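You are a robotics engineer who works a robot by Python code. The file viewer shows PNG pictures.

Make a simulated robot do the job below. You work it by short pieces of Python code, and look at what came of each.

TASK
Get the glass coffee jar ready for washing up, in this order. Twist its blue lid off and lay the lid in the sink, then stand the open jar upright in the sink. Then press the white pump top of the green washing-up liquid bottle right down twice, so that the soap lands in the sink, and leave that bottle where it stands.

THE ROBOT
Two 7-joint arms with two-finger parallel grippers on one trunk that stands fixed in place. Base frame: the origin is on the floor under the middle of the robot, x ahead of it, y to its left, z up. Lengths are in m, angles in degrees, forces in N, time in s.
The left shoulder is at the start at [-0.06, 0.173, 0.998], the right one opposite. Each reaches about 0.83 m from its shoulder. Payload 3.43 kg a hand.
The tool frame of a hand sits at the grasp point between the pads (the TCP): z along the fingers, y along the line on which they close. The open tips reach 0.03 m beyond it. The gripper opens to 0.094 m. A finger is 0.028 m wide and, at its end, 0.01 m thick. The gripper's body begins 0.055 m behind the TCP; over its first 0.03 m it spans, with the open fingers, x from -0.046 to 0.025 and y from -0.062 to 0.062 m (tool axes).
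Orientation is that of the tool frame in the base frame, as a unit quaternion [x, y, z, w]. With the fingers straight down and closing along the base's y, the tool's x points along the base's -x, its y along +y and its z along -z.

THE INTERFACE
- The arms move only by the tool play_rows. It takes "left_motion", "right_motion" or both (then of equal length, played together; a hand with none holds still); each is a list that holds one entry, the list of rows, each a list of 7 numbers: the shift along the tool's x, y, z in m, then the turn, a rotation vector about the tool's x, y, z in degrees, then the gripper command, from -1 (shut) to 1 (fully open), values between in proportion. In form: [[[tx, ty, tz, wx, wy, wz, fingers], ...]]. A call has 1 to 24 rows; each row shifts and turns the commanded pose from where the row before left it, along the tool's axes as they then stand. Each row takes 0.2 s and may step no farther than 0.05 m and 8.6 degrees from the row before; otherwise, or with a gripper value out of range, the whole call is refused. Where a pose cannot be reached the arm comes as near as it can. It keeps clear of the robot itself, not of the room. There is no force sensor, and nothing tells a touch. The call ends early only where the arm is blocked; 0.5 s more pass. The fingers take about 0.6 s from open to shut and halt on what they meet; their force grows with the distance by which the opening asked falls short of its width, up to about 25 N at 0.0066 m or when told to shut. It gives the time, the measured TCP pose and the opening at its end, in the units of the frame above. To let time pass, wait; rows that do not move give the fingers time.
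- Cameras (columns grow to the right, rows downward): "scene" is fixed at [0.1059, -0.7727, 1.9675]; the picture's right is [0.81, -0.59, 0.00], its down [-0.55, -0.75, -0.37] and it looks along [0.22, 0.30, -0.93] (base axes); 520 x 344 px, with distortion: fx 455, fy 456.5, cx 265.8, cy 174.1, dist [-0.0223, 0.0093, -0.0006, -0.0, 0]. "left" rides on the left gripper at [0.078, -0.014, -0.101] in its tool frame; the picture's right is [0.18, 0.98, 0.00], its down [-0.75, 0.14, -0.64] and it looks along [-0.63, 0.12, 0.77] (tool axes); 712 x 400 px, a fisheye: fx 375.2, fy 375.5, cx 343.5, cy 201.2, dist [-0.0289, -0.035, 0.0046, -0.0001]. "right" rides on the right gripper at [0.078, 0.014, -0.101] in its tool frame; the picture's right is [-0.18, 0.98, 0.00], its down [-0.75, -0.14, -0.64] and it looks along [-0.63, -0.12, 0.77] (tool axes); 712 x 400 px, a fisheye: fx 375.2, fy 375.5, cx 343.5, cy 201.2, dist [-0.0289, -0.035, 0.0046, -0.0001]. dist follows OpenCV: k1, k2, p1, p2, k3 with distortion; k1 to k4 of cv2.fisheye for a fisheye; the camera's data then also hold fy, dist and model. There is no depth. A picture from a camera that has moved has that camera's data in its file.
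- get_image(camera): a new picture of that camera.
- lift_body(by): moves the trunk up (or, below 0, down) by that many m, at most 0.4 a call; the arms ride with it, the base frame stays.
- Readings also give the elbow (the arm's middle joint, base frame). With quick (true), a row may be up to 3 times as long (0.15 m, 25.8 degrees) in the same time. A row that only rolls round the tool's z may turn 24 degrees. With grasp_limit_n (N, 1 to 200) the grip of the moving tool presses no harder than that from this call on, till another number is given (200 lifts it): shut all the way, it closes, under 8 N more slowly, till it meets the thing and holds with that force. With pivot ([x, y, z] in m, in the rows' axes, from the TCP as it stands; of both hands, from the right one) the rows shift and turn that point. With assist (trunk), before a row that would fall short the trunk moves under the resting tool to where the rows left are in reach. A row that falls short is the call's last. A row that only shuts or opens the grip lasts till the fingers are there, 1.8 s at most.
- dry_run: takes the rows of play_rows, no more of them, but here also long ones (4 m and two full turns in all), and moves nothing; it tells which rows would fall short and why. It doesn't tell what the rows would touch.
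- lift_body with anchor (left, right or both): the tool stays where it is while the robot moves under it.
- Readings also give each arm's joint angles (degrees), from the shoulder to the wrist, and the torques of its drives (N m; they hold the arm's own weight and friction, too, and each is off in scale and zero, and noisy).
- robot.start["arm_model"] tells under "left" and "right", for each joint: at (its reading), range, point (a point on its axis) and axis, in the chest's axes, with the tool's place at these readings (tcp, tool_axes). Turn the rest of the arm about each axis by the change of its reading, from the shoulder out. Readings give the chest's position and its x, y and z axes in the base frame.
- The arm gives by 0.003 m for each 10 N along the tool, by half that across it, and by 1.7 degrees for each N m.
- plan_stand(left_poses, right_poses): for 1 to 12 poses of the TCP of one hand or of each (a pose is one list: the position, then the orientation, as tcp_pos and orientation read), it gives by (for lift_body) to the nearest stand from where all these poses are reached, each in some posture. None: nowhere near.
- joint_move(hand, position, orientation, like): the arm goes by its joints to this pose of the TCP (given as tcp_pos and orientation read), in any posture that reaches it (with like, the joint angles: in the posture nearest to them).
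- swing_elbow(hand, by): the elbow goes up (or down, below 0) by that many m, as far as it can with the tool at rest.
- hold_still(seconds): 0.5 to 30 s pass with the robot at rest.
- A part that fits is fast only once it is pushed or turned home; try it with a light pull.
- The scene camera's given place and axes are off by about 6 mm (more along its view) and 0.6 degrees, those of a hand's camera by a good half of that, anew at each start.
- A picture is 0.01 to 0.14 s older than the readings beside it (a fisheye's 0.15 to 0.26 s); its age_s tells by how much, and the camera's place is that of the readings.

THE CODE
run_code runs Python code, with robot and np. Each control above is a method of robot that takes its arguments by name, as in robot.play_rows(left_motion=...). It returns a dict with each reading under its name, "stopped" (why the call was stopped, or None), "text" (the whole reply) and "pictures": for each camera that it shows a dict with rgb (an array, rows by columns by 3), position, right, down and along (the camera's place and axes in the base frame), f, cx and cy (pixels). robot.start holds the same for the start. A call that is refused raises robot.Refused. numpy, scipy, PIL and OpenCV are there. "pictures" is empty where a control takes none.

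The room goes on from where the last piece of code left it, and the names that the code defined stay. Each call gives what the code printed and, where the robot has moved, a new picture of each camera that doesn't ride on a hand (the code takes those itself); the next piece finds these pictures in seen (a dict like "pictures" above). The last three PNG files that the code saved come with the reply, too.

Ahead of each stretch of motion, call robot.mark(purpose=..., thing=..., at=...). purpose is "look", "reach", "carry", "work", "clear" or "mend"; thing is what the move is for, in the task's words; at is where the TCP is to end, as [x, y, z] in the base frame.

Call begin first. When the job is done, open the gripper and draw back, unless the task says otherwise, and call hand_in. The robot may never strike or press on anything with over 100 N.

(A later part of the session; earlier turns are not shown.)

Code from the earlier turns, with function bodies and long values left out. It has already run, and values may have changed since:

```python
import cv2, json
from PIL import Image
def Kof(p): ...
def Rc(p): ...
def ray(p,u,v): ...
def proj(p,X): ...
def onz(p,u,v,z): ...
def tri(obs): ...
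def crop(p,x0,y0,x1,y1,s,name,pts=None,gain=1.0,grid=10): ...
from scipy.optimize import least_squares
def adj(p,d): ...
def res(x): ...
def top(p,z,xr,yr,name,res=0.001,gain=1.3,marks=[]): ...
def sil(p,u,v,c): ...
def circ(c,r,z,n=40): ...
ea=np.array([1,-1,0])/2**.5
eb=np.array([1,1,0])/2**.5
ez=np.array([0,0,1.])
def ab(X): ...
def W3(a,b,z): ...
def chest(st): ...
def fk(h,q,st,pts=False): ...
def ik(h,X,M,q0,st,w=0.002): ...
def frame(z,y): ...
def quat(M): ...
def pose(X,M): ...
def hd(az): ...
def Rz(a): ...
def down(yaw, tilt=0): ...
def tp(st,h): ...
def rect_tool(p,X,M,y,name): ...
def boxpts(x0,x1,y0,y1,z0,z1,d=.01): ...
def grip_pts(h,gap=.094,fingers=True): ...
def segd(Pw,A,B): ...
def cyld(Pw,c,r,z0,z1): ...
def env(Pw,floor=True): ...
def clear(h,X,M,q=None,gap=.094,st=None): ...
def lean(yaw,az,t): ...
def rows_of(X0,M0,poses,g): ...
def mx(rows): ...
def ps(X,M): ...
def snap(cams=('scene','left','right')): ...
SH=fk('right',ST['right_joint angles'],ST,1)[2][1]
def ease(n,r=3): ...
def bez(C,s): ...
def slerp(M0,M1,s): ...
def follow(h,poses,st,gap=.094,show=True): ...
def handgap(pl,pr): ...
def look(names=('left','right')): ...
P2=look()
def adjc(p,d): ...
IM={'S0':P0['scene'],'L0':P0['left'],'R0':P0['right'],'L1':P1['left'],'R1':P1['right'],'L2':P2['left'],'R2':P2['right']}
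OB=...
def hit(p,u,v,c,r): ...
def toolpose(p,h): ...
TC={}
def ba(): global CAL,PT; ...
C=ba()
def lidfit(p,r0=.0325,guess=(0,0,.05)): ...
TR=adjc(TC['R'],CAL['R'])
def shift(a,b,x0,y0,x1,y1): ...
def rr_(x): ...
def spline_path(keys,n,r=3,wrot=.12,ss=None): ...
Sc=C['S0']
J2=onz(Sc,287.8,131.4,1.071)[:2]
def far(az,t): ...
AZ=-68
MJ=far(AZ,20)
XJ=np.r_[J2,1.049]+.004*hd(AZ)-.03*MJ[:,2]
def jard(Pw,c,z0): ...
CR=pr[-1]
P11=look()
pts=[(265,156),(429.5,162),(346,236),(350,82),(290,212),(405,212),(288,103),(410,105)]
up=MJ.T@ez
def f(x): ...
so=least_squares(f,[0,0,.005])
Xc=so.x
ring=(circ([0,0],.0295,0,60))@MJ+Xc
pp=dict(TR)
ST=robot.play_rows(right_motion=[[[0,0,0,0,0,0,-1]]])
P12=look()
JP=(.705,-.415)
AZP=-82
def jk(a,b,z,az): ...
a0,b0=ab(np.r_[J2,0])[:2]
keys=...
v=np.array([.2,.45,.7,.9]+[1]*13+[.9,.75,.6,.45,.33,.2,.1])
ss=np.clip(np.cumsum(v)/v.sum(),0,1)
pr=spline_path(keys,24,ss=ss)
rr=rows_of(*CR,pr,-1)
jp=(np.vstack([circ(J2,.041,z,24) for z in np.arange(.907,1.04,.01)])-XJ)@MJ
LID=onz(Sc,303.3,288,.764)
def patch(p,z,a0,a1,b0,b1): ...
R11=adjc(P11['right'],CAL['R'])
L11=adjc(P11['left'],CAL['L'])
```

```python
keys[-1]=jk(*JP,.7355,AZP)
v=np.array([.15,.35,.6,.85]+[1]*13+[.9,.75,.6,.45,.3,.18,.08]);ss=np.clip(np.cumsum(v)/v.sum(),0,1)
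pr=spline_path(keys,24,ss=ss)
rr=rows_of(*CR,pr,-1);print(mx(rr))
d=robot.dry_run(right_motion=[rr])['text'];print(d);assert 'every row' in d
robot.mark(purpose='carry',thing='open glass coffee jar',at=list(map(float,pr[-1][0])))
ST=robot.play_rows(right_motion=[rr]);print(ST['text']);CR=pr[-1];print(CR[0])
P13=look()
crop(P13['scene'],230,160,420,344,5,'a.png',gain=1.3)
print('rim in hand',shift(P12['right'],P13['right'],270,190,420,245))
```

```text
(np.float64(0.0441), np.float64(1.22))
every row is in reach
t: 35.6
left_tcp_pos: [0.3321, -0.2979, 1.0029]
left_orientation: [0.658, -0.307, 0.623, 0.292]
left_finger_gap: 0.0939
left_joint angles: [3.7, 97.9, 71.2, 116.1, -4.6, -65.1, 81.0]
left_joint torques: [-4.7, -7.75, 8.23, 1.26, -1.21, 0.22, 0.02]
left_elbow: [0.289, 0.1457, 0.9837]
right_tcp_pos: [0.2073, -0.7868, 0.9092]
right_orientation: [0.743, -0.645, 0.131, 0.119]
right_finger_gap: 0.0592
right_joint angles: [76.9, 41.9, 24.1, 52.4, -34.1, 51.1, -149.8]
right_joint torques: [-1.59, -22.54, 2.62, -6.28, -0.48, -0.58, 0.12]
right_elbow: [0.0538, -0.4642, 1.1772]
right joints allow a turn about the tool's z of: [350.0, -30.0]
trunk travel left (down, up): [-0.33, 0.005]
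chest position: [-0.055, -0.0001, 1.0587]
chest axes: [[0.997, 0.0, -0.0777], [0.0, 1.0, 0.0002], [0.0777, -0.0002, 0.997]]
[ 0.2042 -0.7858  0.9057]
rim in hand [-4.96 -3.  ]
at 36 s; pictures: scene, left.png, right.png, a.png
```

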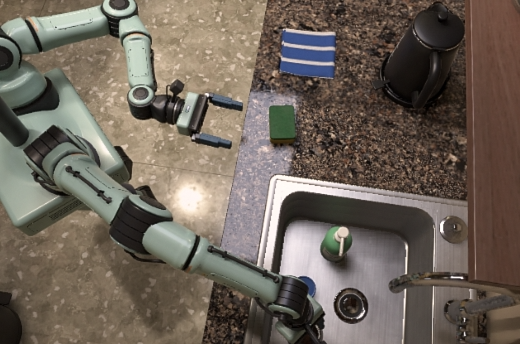

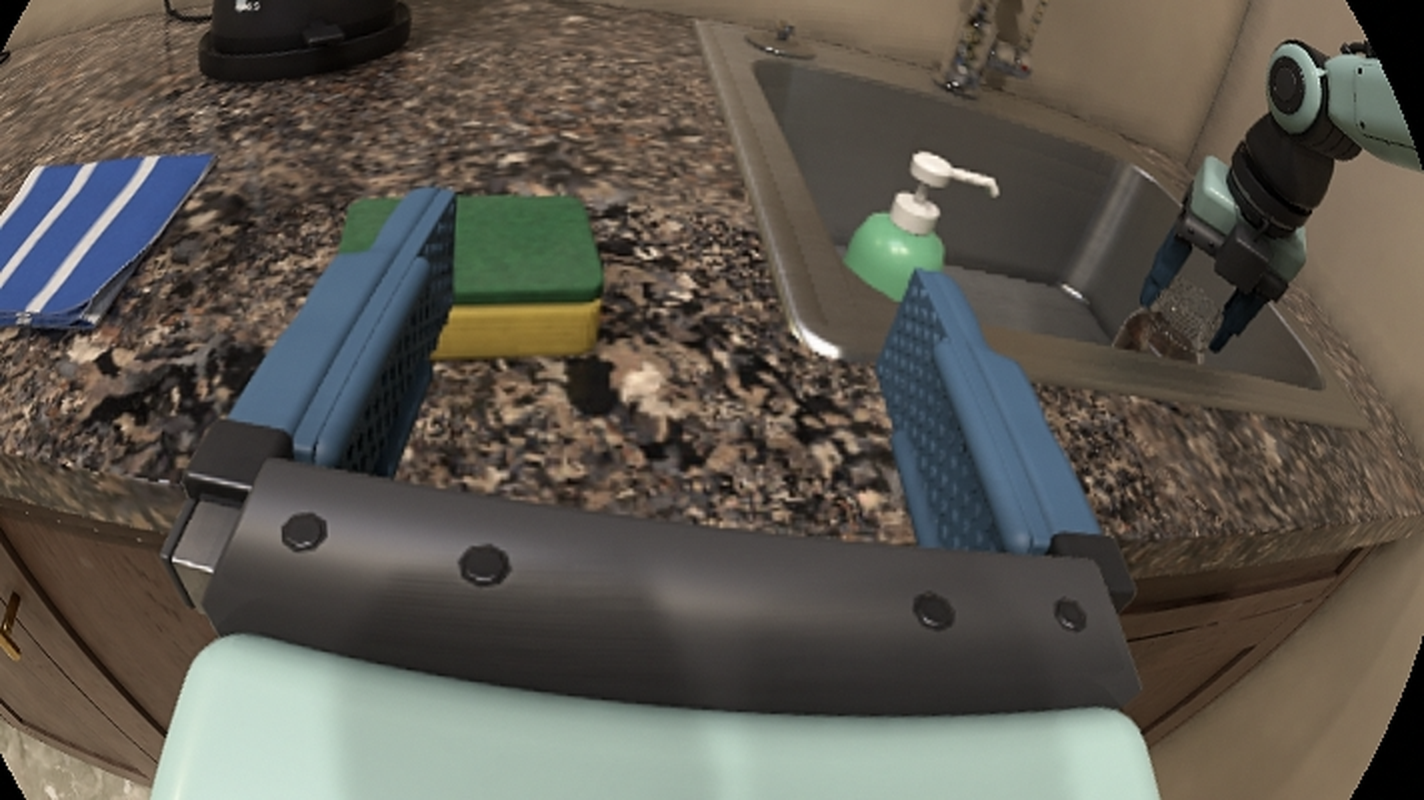

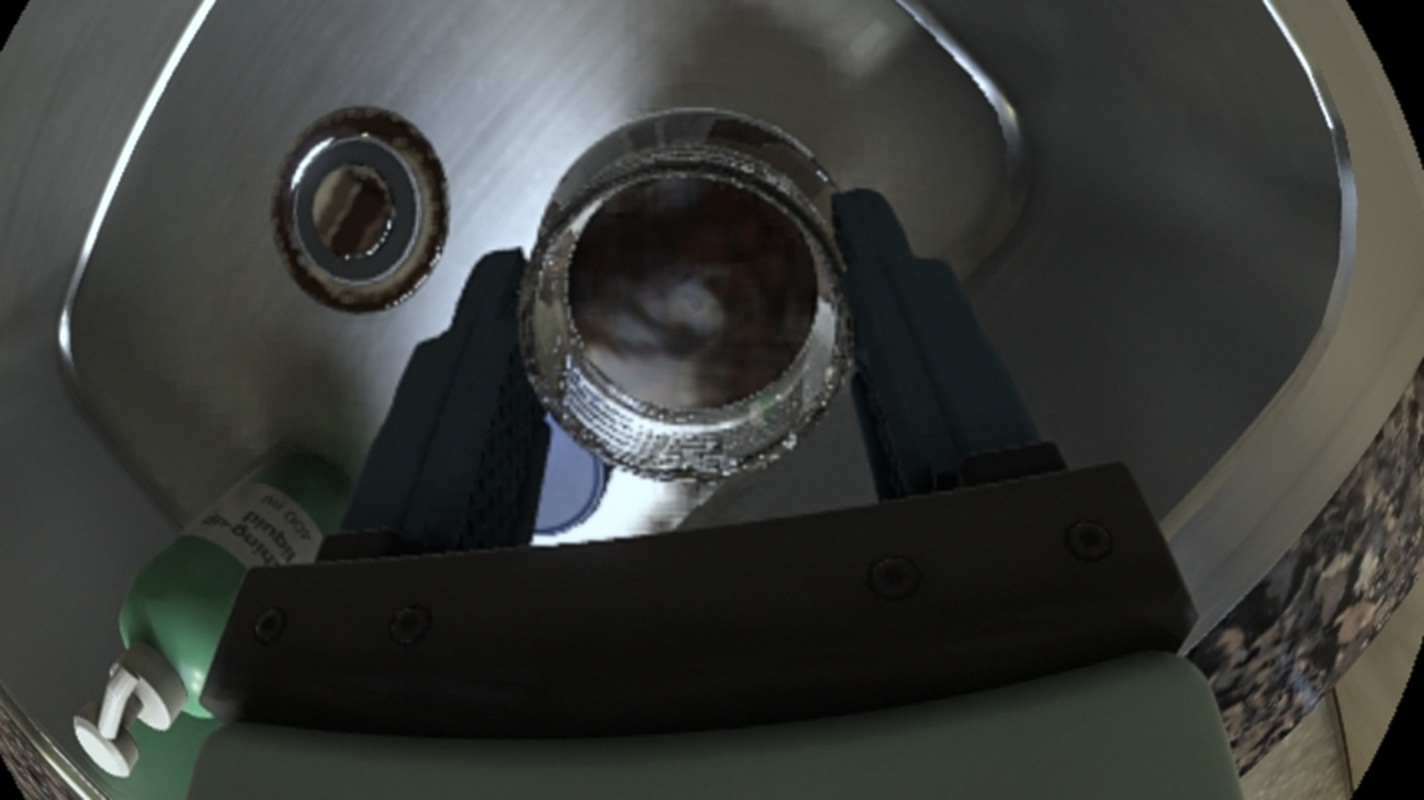

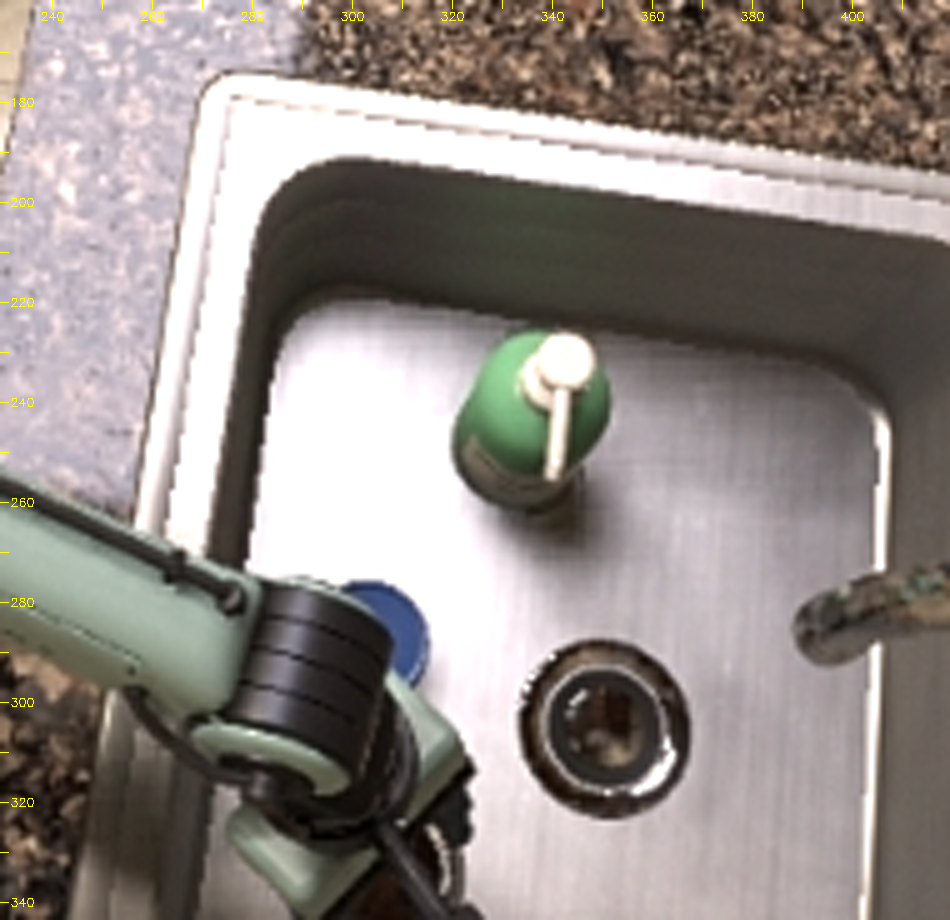

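```python
pr=[(CR[0]-[0,0,.0025],CR[1])]
ST=robot.play_rows(right_motion=[rows_of(*CR,pr,-1)]);CR=pr[-1];print(ST['right_tcp_pos'],ST['right_joint torques'])
P14=look(['right'])
R13=adjc(P13['right'],CAL['R'])
print('left view of hand',shift(P13['left'],P14['left'],570,70,665,165),'expected',proj(L11,CR[0]+[0,0,.04])-proj(L11,CR[0]+[0,0,.0425]))
print('pump',shift(P13['right'],P14['right'],30,310,100,395),'expected',proj(adj(R13,np.array([0,0,-.0025,0,0,0])),PT['pump'])-proj(R13,PT['pump']))
```

```text
[0.2072, -0.7869, 0.9091] [-0.85, -19.7, 2.72, -5.01, -0.21, -0.59, 0.06]
left view of hand [-0.75  0.15] expected [[-0.7164  1.3166]]
pump [0.09 0.54] expected [[-1.5096  2.049 ]]
at 36 s; pictures: scene, right.png
```

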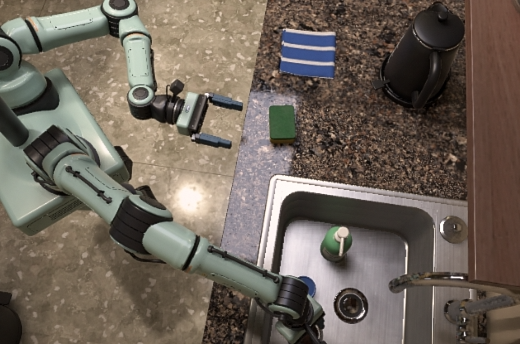

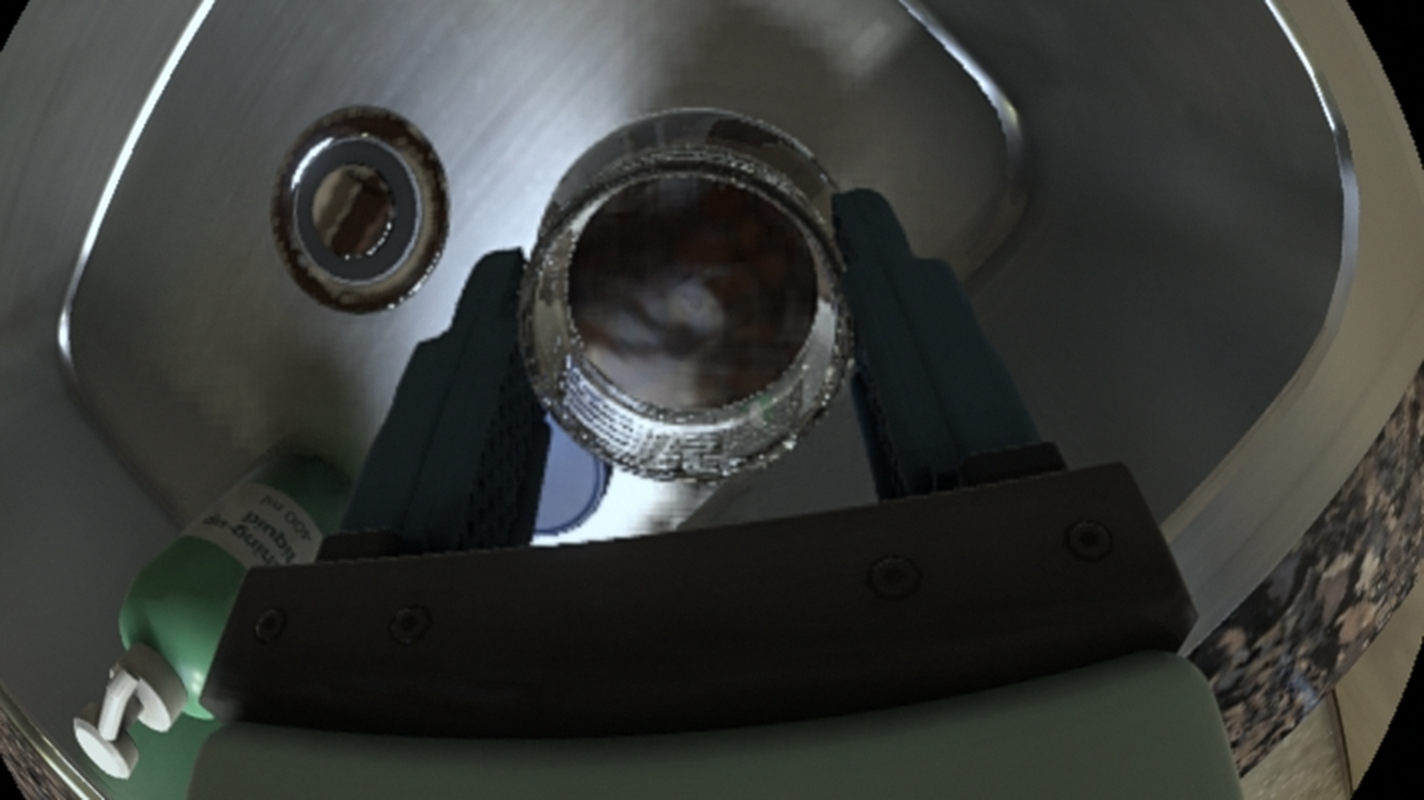

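```python
crop(P14['right'],20,305,120,400,9,'a.png',gain=1.4)
crop(P14['left'],415,65,515,155,10,'b.png',gain=1.0)
crop(P2['left'],435,70,525,150,10,'c.png',gain=1.0)
```

```text
at 36 s; pictures: a.png, b.png, c.png
```

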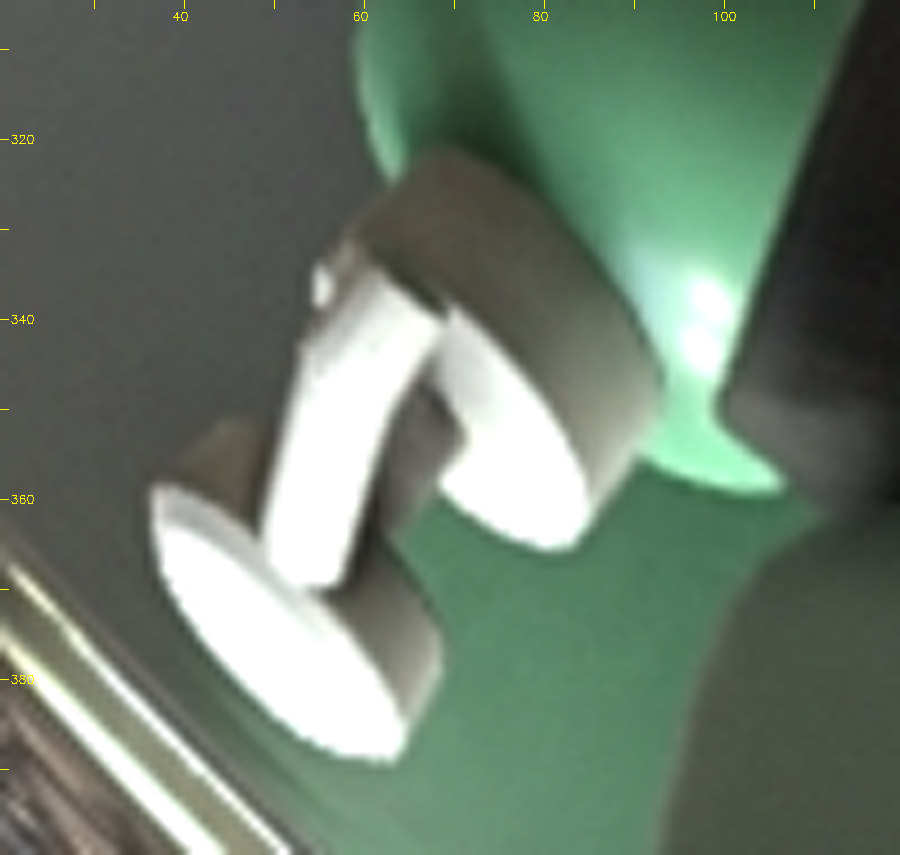

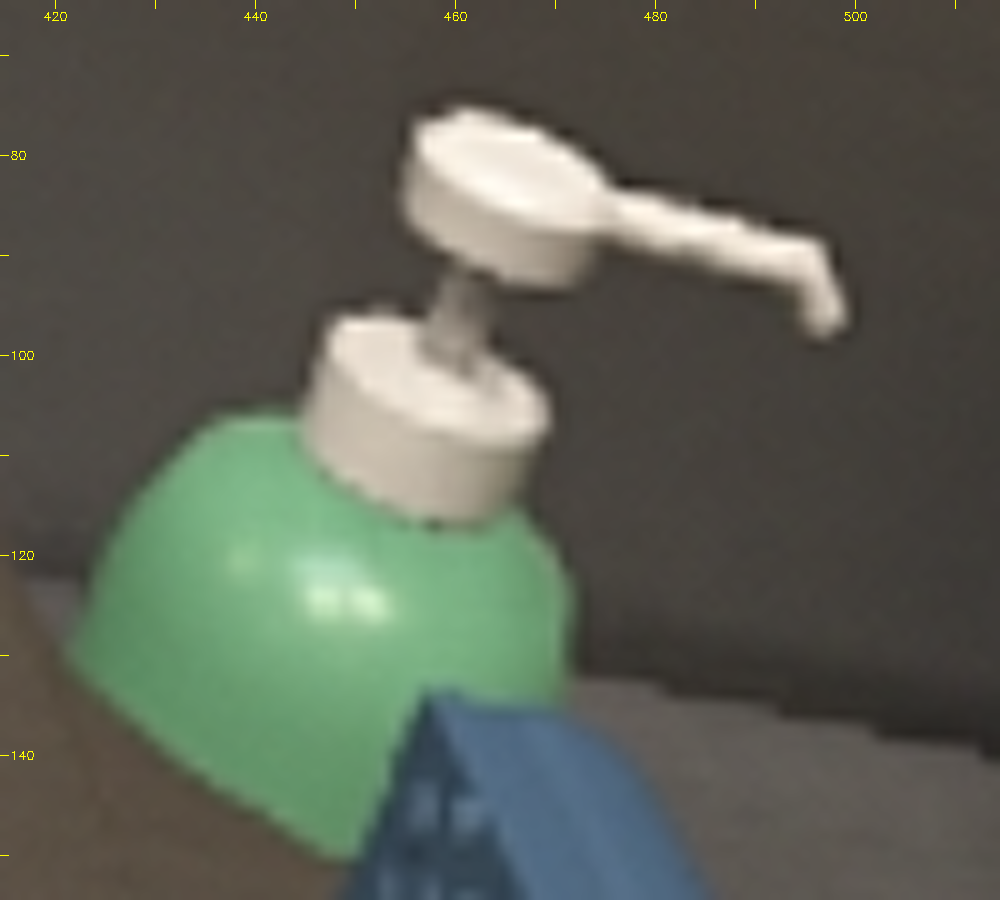

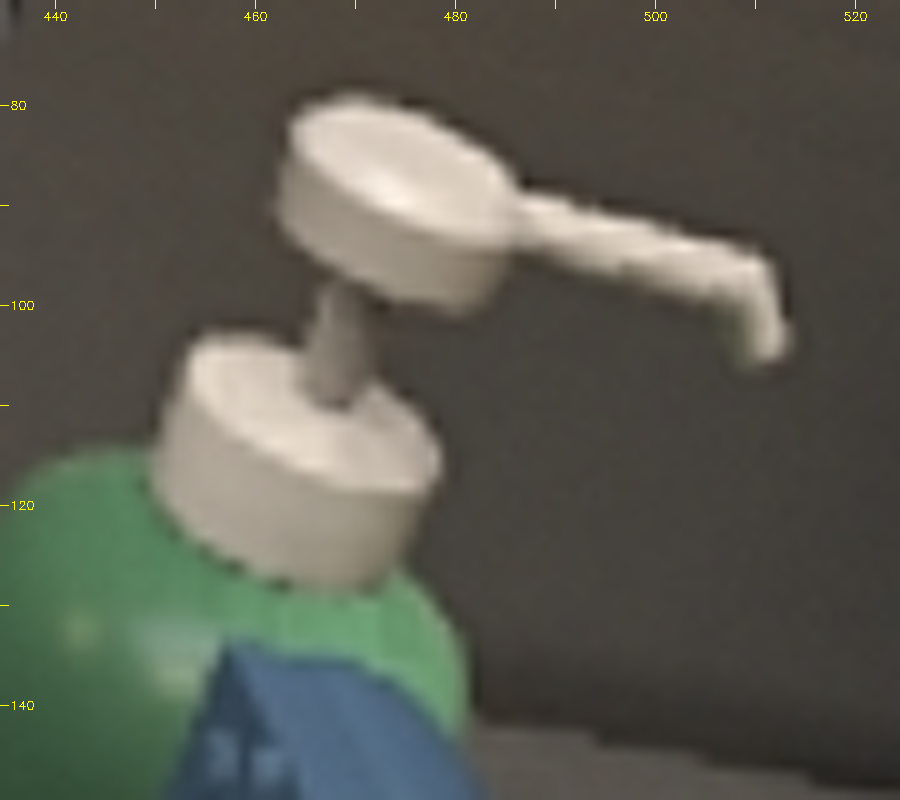

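```python
IM['R14']=P14['right'];IM['L14']=P14['left'];IM['R11']=P11['right']
IM.pop('R11')
OB['pump']+= [('R14',50.5,374),('L14',465.5,81.5)]
OB['noz']+=[('L14',495.5,90.5)]
OB['drain']+=[('R14',180,105)]
C=ba();BOT=PT['pump'][:2]
for k,pts in [('L2',[(474.5,86.5),(472.8,93.3),(468.3,107.5),(465.8,110.8),(462,121)]),('L14',[(465.5,81.5),(464,87),(460,99),(458,102.5)])]:
    print(k,[sil(C[k],u,v,BOT) for u,v in pts])
print('R14 right edge',[sil(C['R14'],u,v,BOT) for u,v in [(63.5,389),(68.5,379),(83.5,365),(93,349)]],'left edge',[sil(C['R14'],u,v,BOT) for u,v in [(36.5,359),(44,351.5),(58,332),(68,321)]])
print(ab(PT['pump']))
```

```text
cost 35.14921508919542 {'S': array([ 0.0001,  0.0006,  0.0006, -0.003 , -0.0007, -0.004 ]), 'L': array([ 0.0004,  0.0016, -0.0023, -0.005 ,  0.0036,  0.0004]), 'R': array([ 0.0004,  0.0022,  0.002 , -0.003 ,  0.0042,  0.0014])} [-0.0008  0.0008 -0.0012]
{'S0': [0.0, 0.0, 0.0, -0.0002, -0.0001, -0.0003], 'L0': [-0.0004, -0.0004, -0.0006, 0.0014, -0.0031, 0.0011], 'R0': [-0.0001, -0.0003, -0.0003, 0.0009, -0.0006, 0.0002], 'L1': [0.0004, 0.0007, 0.0007, -0.0026, 0.0035, -0.0019], 'R1': [0.0006, 0.0008, 0.0003, -0.0025, 0.0026, 0.0006], 'L2': [0.0011, 0.0008, 0.0004, -0.0015, 0.001, 0.0009], 'R2': [-0.0003, -0.0003, -0.0002, 0.0008, -0.0003, -0.0001], 'R14': [-0.0002, 0.0001, -0.0001, 0.0001, -0.0007, -0.0005], 'L14': [0.0003, 0.0001, -0.0001, -0.0001, 0.0014, 0.0006]}
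lid [ 0.4134 -0.4324  1.0742] [0.0007 0.0007 0.001 ] [('S0', -0.2, 0.3), ('R0', -0.7, -0.1), ('R1', 0.5, 0.2), ('R2', -0.2, -0.0)]
pump [ 0.4101 -0.664   0.9254] [0.0008 0.0009 0.0011] [('S0', -0.1, 0.5), ('R0', -0.4, 0.2), ('R1', 0.3, -0.6), ('L2', 0.4, -0.2), ('R2', -0.4, -0.8), ('R14', 0.2, 0.0), ('L14', 0.4, -0.4)]
noz [ 0.3756 -0.699   0.9218] [0.0009 0.0014 0.0013] [('S0', 0.6, -1.0), ('R0', -0.2, 0.5), ('R1', 0.1, 0.2), ('L2', -0.6, 0.6), ('R2', 0.5, 0.6), ('L14', 0.2, 0.5)]
drain [ 0.3553 -0.8075  0.7365] [0.0014 0.0011 0.0027] [('S0', -0.2, 0.2), ('R0', 0.1, -0.1), ('R1', -0.1, -0.8), ('R14', -0.5, -0.0)]
s1 [ 0.4636 -0.2953  0.9392] [0.0012 0.0012 0.0018] [('S0', -0.8, 0.4), ('R0', 0.8, -0.4), ('L0', -0.7, 0.6), ('L1', 0.0, -0.3), ('R2', 0.1, -0.4)]
s2 [ 0.5168 -0.3325  0.9401] [0.0029 0.002  0.0034] [('S0', 0.3, -0.1), ('R0', 0.2, 0.2), ('L0', -0.5, 0.1), ('L1', 0.4, -0.4)]
s3 [ 0.4627 -0.4059  0.9414] [0.0036 0.0034 0.0048] [('R0', -0.0, 1.0), ('L0', -0.3, -0.9), ('L1', 0.7, 0.1)]
s4 [ 0.4125 -0.3723  0.9384] [0.0011 0.0011 0.0018] [('R0', -0.2, -0.4), ('L0', -1.0, -0.1), ('L1', 0.7, 0.1), ('R2', -0.3, -0.2)]
spot [ 0.401  -0.3592  0.91  ] [0.0028 0.0028 0.0049] [('R0', -0.1, 0.5), ('L0', -0.1, -0.1), ('L1', 0.3, -0.4)]
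lab1 [ 0.4002 -0.397   0.9924] [0.0012 0.0013 0.0013] [('L2', 0.4, 0.2), ('L1', 0.8, 0.3), ('L0', -0.2, 0.3), ('R0', 0.5, 0.6)]
lab2 [ 0.375  -0.4223  0.9934] [0.0009 0.0012 0.0011] [('L2', 0.2, 0.3), ('L1', -0.0, 1.1), ('L0', -0.5, -1.0), ('R0', -0.0, -0.6), ('R1', 0.6, 1.5)]
lab4 [ 0.3746 -0.4272  0.928 ] [0.001  0.0015 0.0018] [('L2', 0.0, -0.2), ('L1', 0.3, 0.5), ('L0', -0.0, -0.1), ('R0', 0.3, -1.0), ('R1', -0.3, 0.4)]
L2 [(0.0003, 0.925), (0.0007, 0.9167), (0.002, 0.8987), (0.0008, 0.8937), (0.0013, 0.8801)]
L14 [(0.0003, 0.9247), (0.0004, 0.9166), (0.0013, 0.8983), (0.0005, 0.8924)]
R14 right edge [(0.0135, 0.9267), (0.0123, 0.9162), (0.0151, 0.8957), (0.0135, 0.8771)] left edge [(0.0145, 0.9264), (0.0138, 0.9157), (0.0153, 0.8922), (0.0152, 0.8768)]
[ 0.7596 -0.1795  0.9254]
at 36 s; pictures: none, as the robot has not moved
```

```python
HEAD=PT['pump'].copy();NOZ=PT['noz']
EDGE=np.array([-.0125,0,.029])
MP=far(-66,16)
def pk(dz): return (HEAD+[0,0,dz]-MP@EDGE,MP)
for dz in(.03,0,-.03):
    X,M=pk(dz);q,e,an=ik('right',X,M,np.array(ST['right_joint angles']),ST);print(X,q.round(0),round(np.linalg.norm(X-.205*M[:,2]-SH),3))
keys=[CR,(CR[0]+[0,0,.055],CR[1]),(W3(.705,-.335,.995),far(-77,19)),(W3(.742,-.215,.995),far(-68,17)),pk(.014)]
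pr=[CR]+spline_path(keys,16,3)
g=[.85]*6+list(np.linspace(.6,-1,6))+[-1]*5
rr=rows_of(*CR,pr,g);print(mx(rr))
Q=follow('right',pr,ST,gap=.06)
JS=W3(*JP,0)[:2]
print([round(float(jard(grip_pts('right',.047*(gi+1))@M.T+X,JS,.737).min()),3) for (X,M),gi in zip(pr,g)])
tap=lambda Pw:segd(Pw,W3(.835,-.321,1.11),W3(.86,-.321,1.26))-.017
print([round(float(tap(grip_pts('right')@M.T+X).min()),3) for X,M in pr])
print(robot.dry_run(right_motion=[rr+rows_of(*pr[-1],[pk(-.03)],-1)])['text'])
```

```text
[ 0.4118 -0.6677  0.9868] [  48.   49.   24.   27.  -39.   76. -153.] 0.62
[ 0.4118 -0.6677  0.9568] [  50.   49.   24.   34.  -39.   70. -150.] 0.614
[ 0.4118 -0.6677  0.9268] [  51.   49.   24.   38.  -40.   66. -148.] 0.61
(np.float64(0.0288), np.float64(1.97))
0 [ 0.204 -0.786  0.903] [  77.   42.   24.   53.  -34.   51. -150.] 0.0 0.0 {'counter': 0.042, 'floor': 0.133, 'bottle': 0.117, 'tap': 0.12, 'arm': 0.14}
1 [ 0.204 -0.786  0.911] [  77.   42.   25.   52.  -34.   51. -150.] 0.0 0.0 {'counter': 0.048, 'floor': 0.141, 'bottle': 0.119, 'tap': 0.117, 'arm': 0.141}
2 [ 0.204 -0.786  0.925] [  77.   41.   25.   52.  -33.   53. -151.] 0.0 0.0 {'counter': 0.053, 'floor': 0.155, 'bottle': 0.123, 'tap': 0.113, 'arm': 0.142}
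3 [ 0.204 -0.786  0.944] [  77.   39.   25.   51.  -33.   55. -152.] 0.0 0.0 {'counter': 0.059, 'floor': 0.174, 'bottle': 0.131, 'tap': 0.109, 'arm': 0.145}
4 [ 0.205 -0.785  0.962] [  77.   38.   26.   49.  -32.   58. -153.] 0.0 0.0 {'counter': 0.068, 'floor': 0.192, 'bottle': 0.139, 'tap': 0.105, 'arm': 0.147}
5 [ 0.215 -0.776  0.976] [  76.   37.   26.   50.  -32.   59. -152.] 0.0 0.0 {'counter': 0.074, 'floor': 0.206, 'bottle': 0.129, 'tap': 0.097, 'arm': 0.146}
6 [ 0.235 -0.758  0.988] [  74.   34.   27.   53.  -33.   60. -151.] 0.0 0.0 {'counter': 0.082, 'floor': 0.218, 'bottle': 0.11, 'tap': 0.09, 'arm': 0.144}
7 [ 0.256 -0.74   0.995] [  72.   33.   27.   55.  -33.   60. -149.] 0.0 0.0 {'counter': 0.088, 'floor': 0.225, 'bottle': 0.087, 'tap': 0.081, 'arm': 0.143}
8 [ 0.274 -0.726  0.995] [  70.   32.   27.   56.  -34.   60. -149.] 0.0 0.0 {'counter': 0.092, 'floor': 0.225, 'bottle': 0.068, 'tap': 0.066, 'arm': 0.142}
9 [ 0.295 -0.713  0.995] [  68.   32.   27.   56.  -35.   61. -148.] 0.0 0.0 {'counter': 0.097, 'floor': 0.225, 'bottle': 0.051, 'tap': 0.054, 'arm': 0.142}
10 [ 0.317 -0.701  0.995] [  65.   34.   27.   55.  -36.   62. -147.] 0.0 0.0 {'counter': 0.104, 'floor': 0.225, 'bottle': 0.04, 'tap': 0.049, 'arm': 0.142}
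11 [ 0.339 -0.69   0.995] [  62.   35.   27.   52.  -37.   64. -147.] 0.0 0.0 {'counter': 0.112, 'floor': 0.225, 'bottle': 0.038, 'tap': 0.05, 'arm': 0.142}
12 [ 0.361 -0.681  0.995] [  58.   38.   27.   48.  -38.   66. -148.] 0.0 0.0 {'counter': 0.111, 'floor': 0.225, 'bottle': 0.037, 'tap': 0.05, 'arm': 0.144}
13 [ 0.382 -0.674  0.993] [  55.   41.   27.   43.  -39.   69. -148.] 0.0 0.0 {'counter': 0.093, 'floor': 0.223, 'bottle': 0.036, 'tap': 0.052, 'arm': 0.146}
14 [ 0.397 -0.67   0.983] [  52.   44.   26.   38.  -40.   71. -149.] 0.0 0.0 {'counter': 0.077, 'floor': 0.214, 'bottle': 0.026, 'tap': 0.056, 'arm': 0.146}
15 [ 0.407 -0.668  0.975] [  51.   47.   26.   34.  -41.   72. -150.] 0.0 0.0 {'counter': 0.065, 'floor': 0.205, 'bottle': 0.017, 'tap': 0.06, 'arm': 0.146}
16 [ 0.412 -0.668  0.971] [  50.   49.   26.   31.  -41.   73. -151.] 0.0 0.0 {'counter': 0.059, 'floor': 0.201, 'bottle': 0.013, 'tap': 0.062, 'arm': 0.146}
[0.009, 0.011, 0.012, 0.016, 0.03, 0.042, 0.053, 0.062, 0.072, 0.089, 0.113, 0.14, 0.162, 0.181, 0.192, 0.195, 0.196]
[0.128, 0.123, 0.116, 0.108, 0.102, 0.095, 0.089, 0.069, 0.053, 0.041, 0.039, 0.04, 0.041, 0.047, 0.056, 0.064, 0.068]
every row is in reach
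at 36 s; pictures: scene
```

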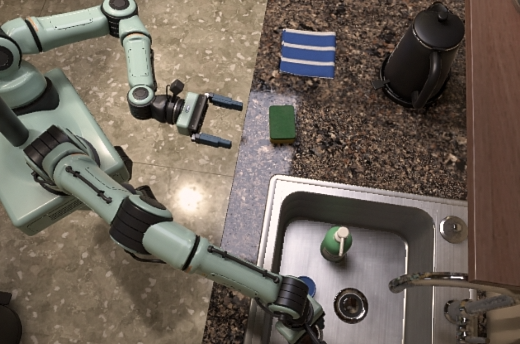

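```python
MP=far(-64,21)
C1=(CR[0]+[0,0,.0025],CR[1])
robot.mark(purpose='clear',thing='open glass coffee jar',at=list(map(float,C1[0])))
keys=[C1,(C1[0]+[0,0,.055],C1[1]),(W3(.70,-.335,.993),far(-77,20)),(W3(.738,-.215,.993),far(-67,21)),pk(.014)]
pr=[C1,C1]+spline_path(keys,16,3)
g=[.3]+[.85]*6+list(np.linspace(.6,-1,6))+[-1]*5
rr=rows_of(*CR,pr,g);print(mx(rr))
d=robot.dry_run(right_motion=[rr])['text'];print(d);assert 'every row' in d
ST=robot.play_rows(right_motion=[rr[:2]]);print(ST['right_finger_gap'],ST['right_tcp_pos'])
assert ST['right_finger_gap']>.08
robot.mark(purpose='reach',thing='white pump top',at=list(map(float,pr[-1][0])))
ST=robot.play_rows(right_motion=[rr[2:]]);print(ST['text']);CR=pr[-1];print(CR[0])
P15=look(['right'])
crop(P15['left'],400,10,640,200,5,'b.png',gain=1.3)
crop(P15['scene'],230,160,420,344,5,'a.png',gain=1.3)
```

```text
(np.float64(0.0289), np.float64(2.0))
every row is in reach
0.0872 [0.2067, -0.7883, 0.9081]
t: 40.6
left_tcp_pos: [0.3321, -0.2977, 1.003]
left_orientation: [0.658, -0.306, 0.623, 0.291]
left_finger_gap: 0.0939
left_joint angles: [3.7, 97.7, 71.3, 116.0, -4.4, -64.9, 80.9]
left_joint torques: [-4.61, -7.77, 8.25, 1.29, -1.22, 0.3, 0.03]
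left_elbow: [0.2886, 0.1433, 0.9869]
right_tcp_pos: [0.4127, -0.6655, 0.9737]
right_orientation: [0.833, -0.523, 0.151, 0.098]
right_finger_gap: 0.0001
right_joint angles: [52.4, 42.5, 27.1, 45.0, -44.0, 63.1, -145.9]
right_joint torques: [-3.3, -20.07, 2.86, -4.59, -0.47, -0.41, 0.08]
right_elbow: [0.1458, -0.4176, 1.1839]
right joints allow a turn about the tool's z of: [340.0, -30.0]
trunk travel left (down, up): [-0.33, 0.005]
chest position: [-0.0553, 0.0, 1.0576]
chest axes: [[0.9968, 0.0, -0.0795], [0.0, 1.0, 0.0], [0.0795, 0.0, 0.9968]]
[ 0.4107 -0.6652  0.971 ]
at 41 s; pictures: scene, right.png, b.png, a.png
```

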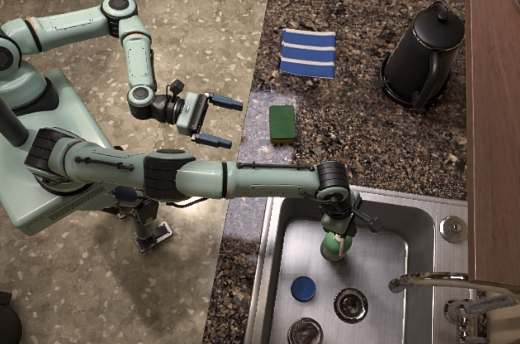

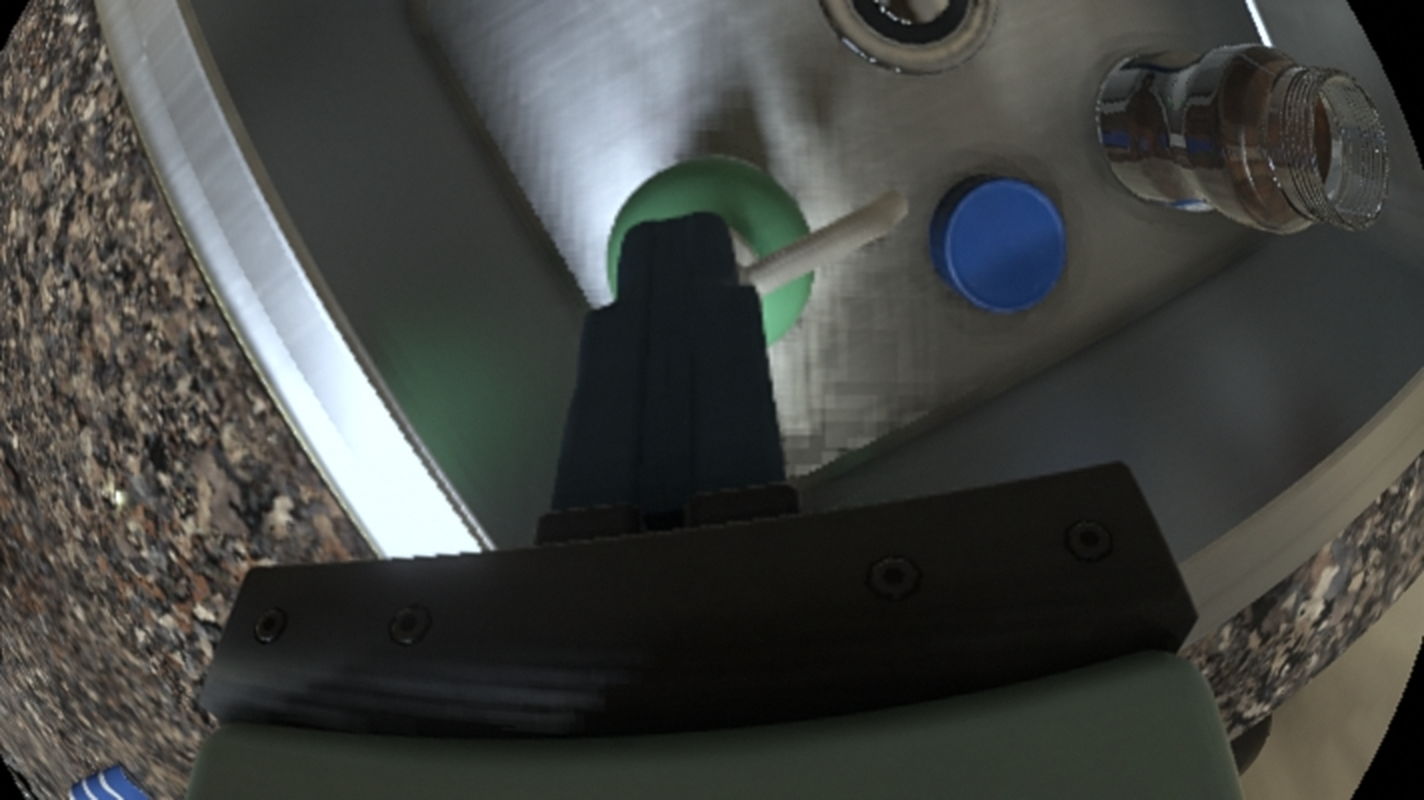

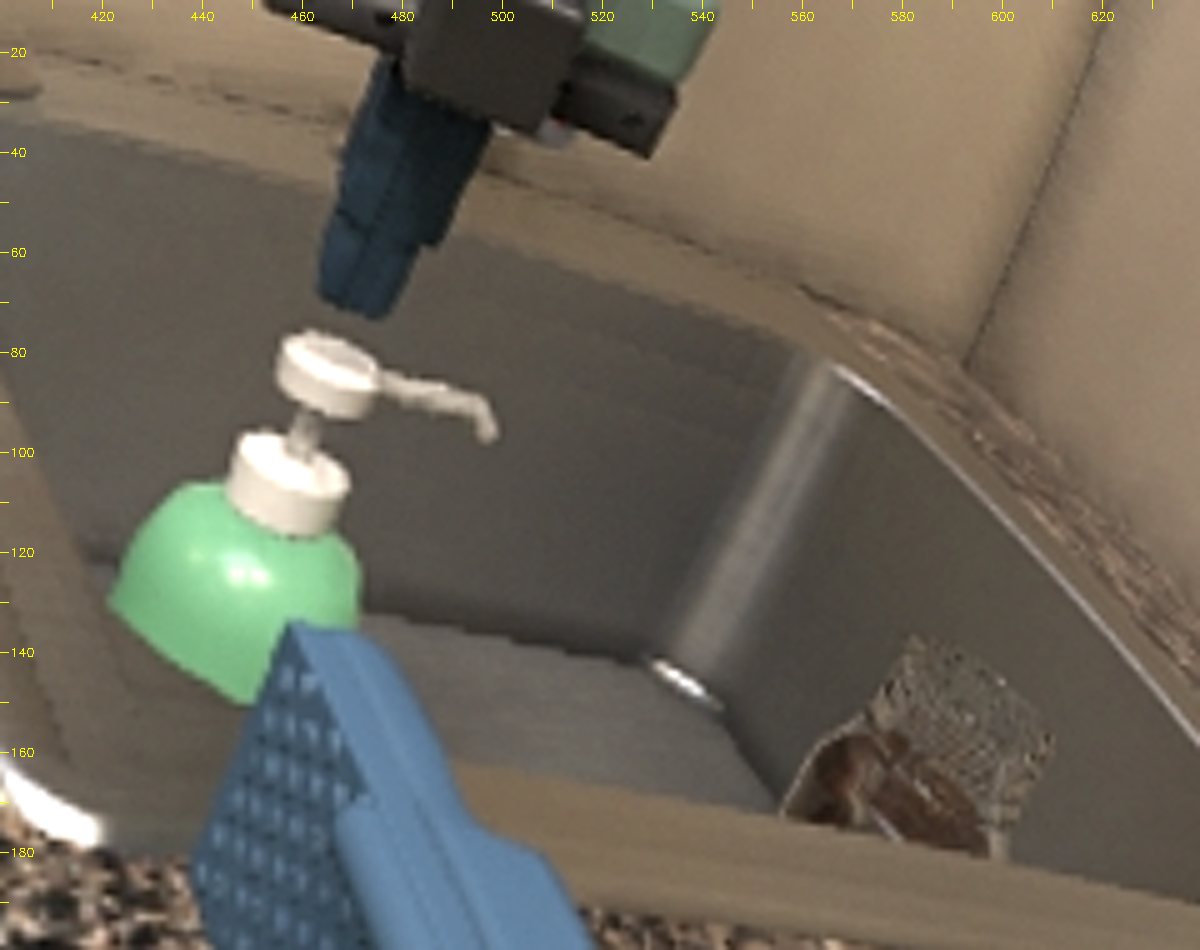

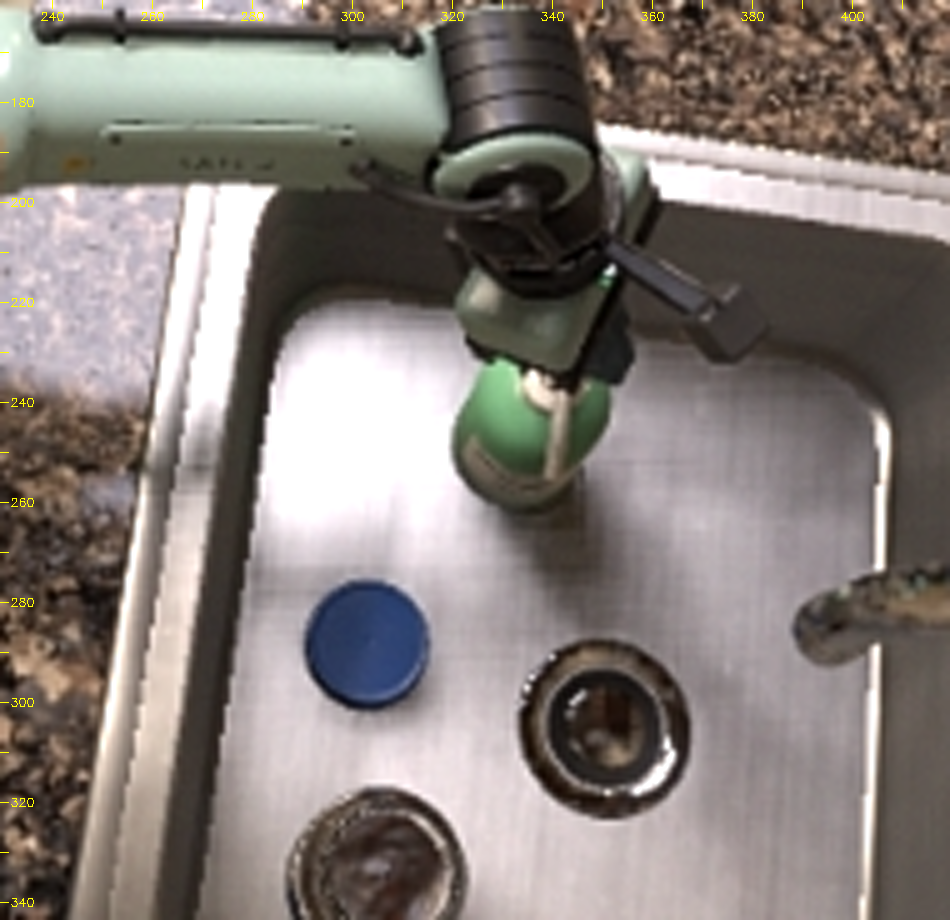

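```python
TR=adjc(TC['R'],CAL['R'])
q=dict(TR);q['position']=CR[0]+CR[1]@TR['position'];q['right'],q['down'],q['along']=(CR[1]@Rc(TR)).T;q['rgb']=P15['right']['rgb']
W=np.vstack([circ(BOT,.0138,.9254,24),circ(BOT,.0333,.845,40),NOZ,HEAD,CR[0]+CR[1]@EDGE])
crop(q,285,60,470,200,7,'a.png',proj(q,W),gain=1.8)
print('noz seen',onz(q,448,103.5,NOZ[2])-NOZ)
pts=[(304,125),(355,77.5),(407,135),(384,172),(320,92),(392,97)]
so=least_squares(lambda x:[sil2(q,u,v,x) for u,v in pts],np.r_[BOT,.0333]) if False else None
cc=least_squares(lambda x:[(np.linalg.norm(onz(q,u,v,.845)[:2]-x[:2])-x[2])*1000 for u,v in pts],np.r_[BOT,.0333]);print('bottle',cc.x,cc.x[:2]-BOT,cc.fun.round(1))
L15=adjc(P15['left'],CAL['L'])
o,d=ray(L15,470.5,71.5);print('tip',sil(L15,470.5,71.5,BOT),'head',sil(L15,465.5,81.5,BOT))
```

```text
noz seen [-0.0017 -0.0014  0.    ]
bottle [ 0.4101 -0.6633  0.0345] [-0.      0.0008] [-0.3  0.9  0.4  0.1  0.  -1.1]
tip (0.0001, 0.9401) head (0.0016, 0.9243)
at 41 s; pictures: a.png
```

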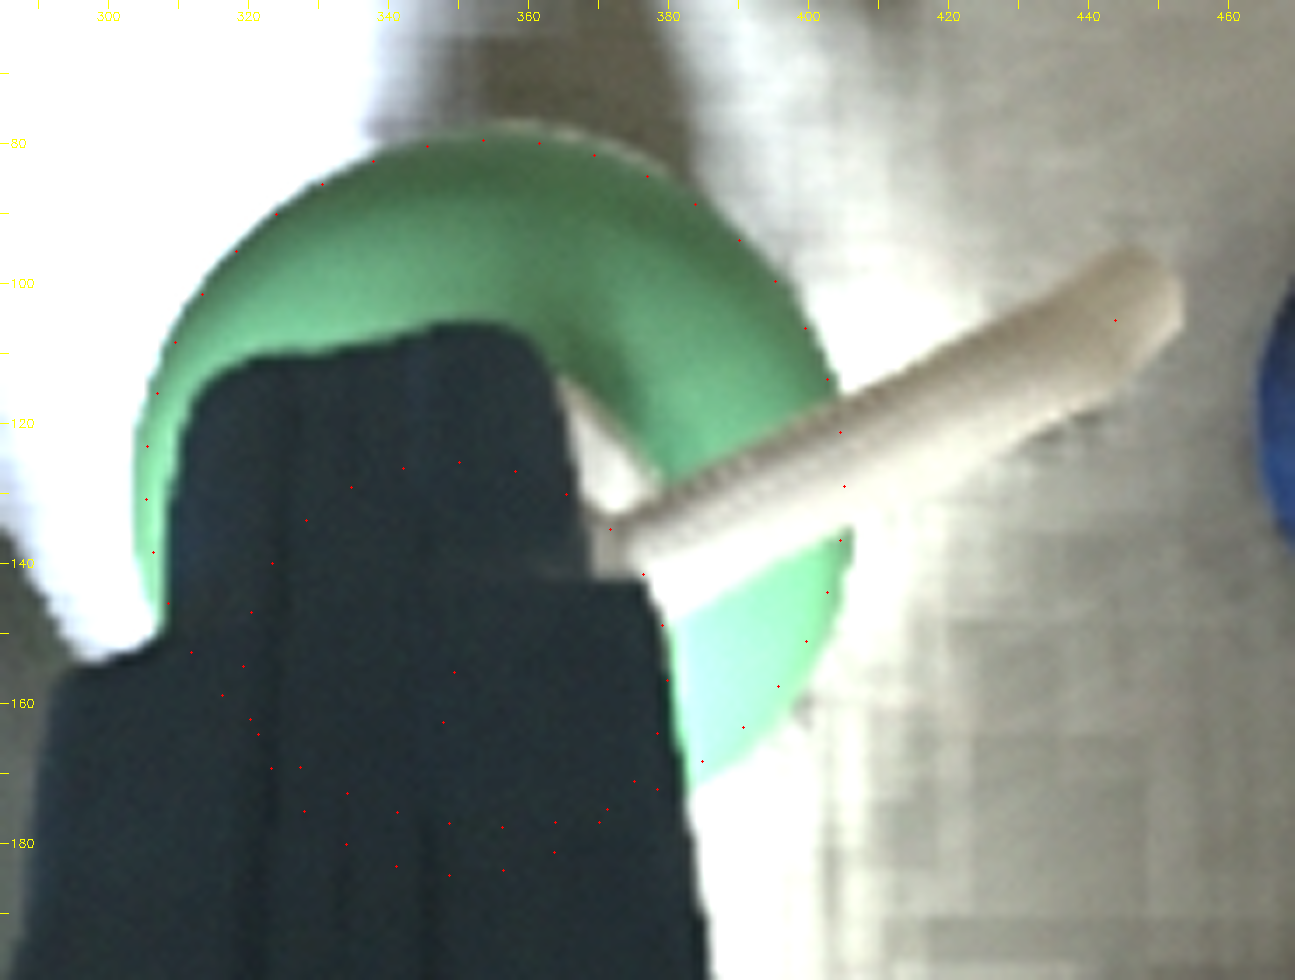

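```python
dzs=[.008,.001,-.005,-.011,-.017,-.022,-.025]
pr=[pk(z) for z in dzs]
robot.mark(purpose='work',thing='press the white pump top, first time',at=list(map(float,pr[-1][0])))
ST=robot.play_rows(right_motion=[rows_of(*CR,pr,-1)]);CR=pr[-1];print(ST['stopped'],ST['right_tcp_pos'],CR[0],ST['right_joint torques'])
P16=look(['right'])
def side(Ps,name):
    ims=[cv2.resize(p['left']['rgb'][55:155,415:515],None,fx=7,fy=7,interpolation=cv2.INTER_CUBIC) for p in Ps]
    Image.fromarray(np.hstack(ims)).save(name)
side([P15,P16],'b.png')
crop(P16['scene'],280,200,400,330,8,'a.png',gain=1.1)
```

```text
None [0.4131, -0.6656, 0.947] [ 0.4107 -0.6652  0.932 ] [-0.38, -7.92, 0.45, 1.0, 0.14, 0.45, 0.1]
at 42 s; pictures: scene, right.png, b.png, a.png
```

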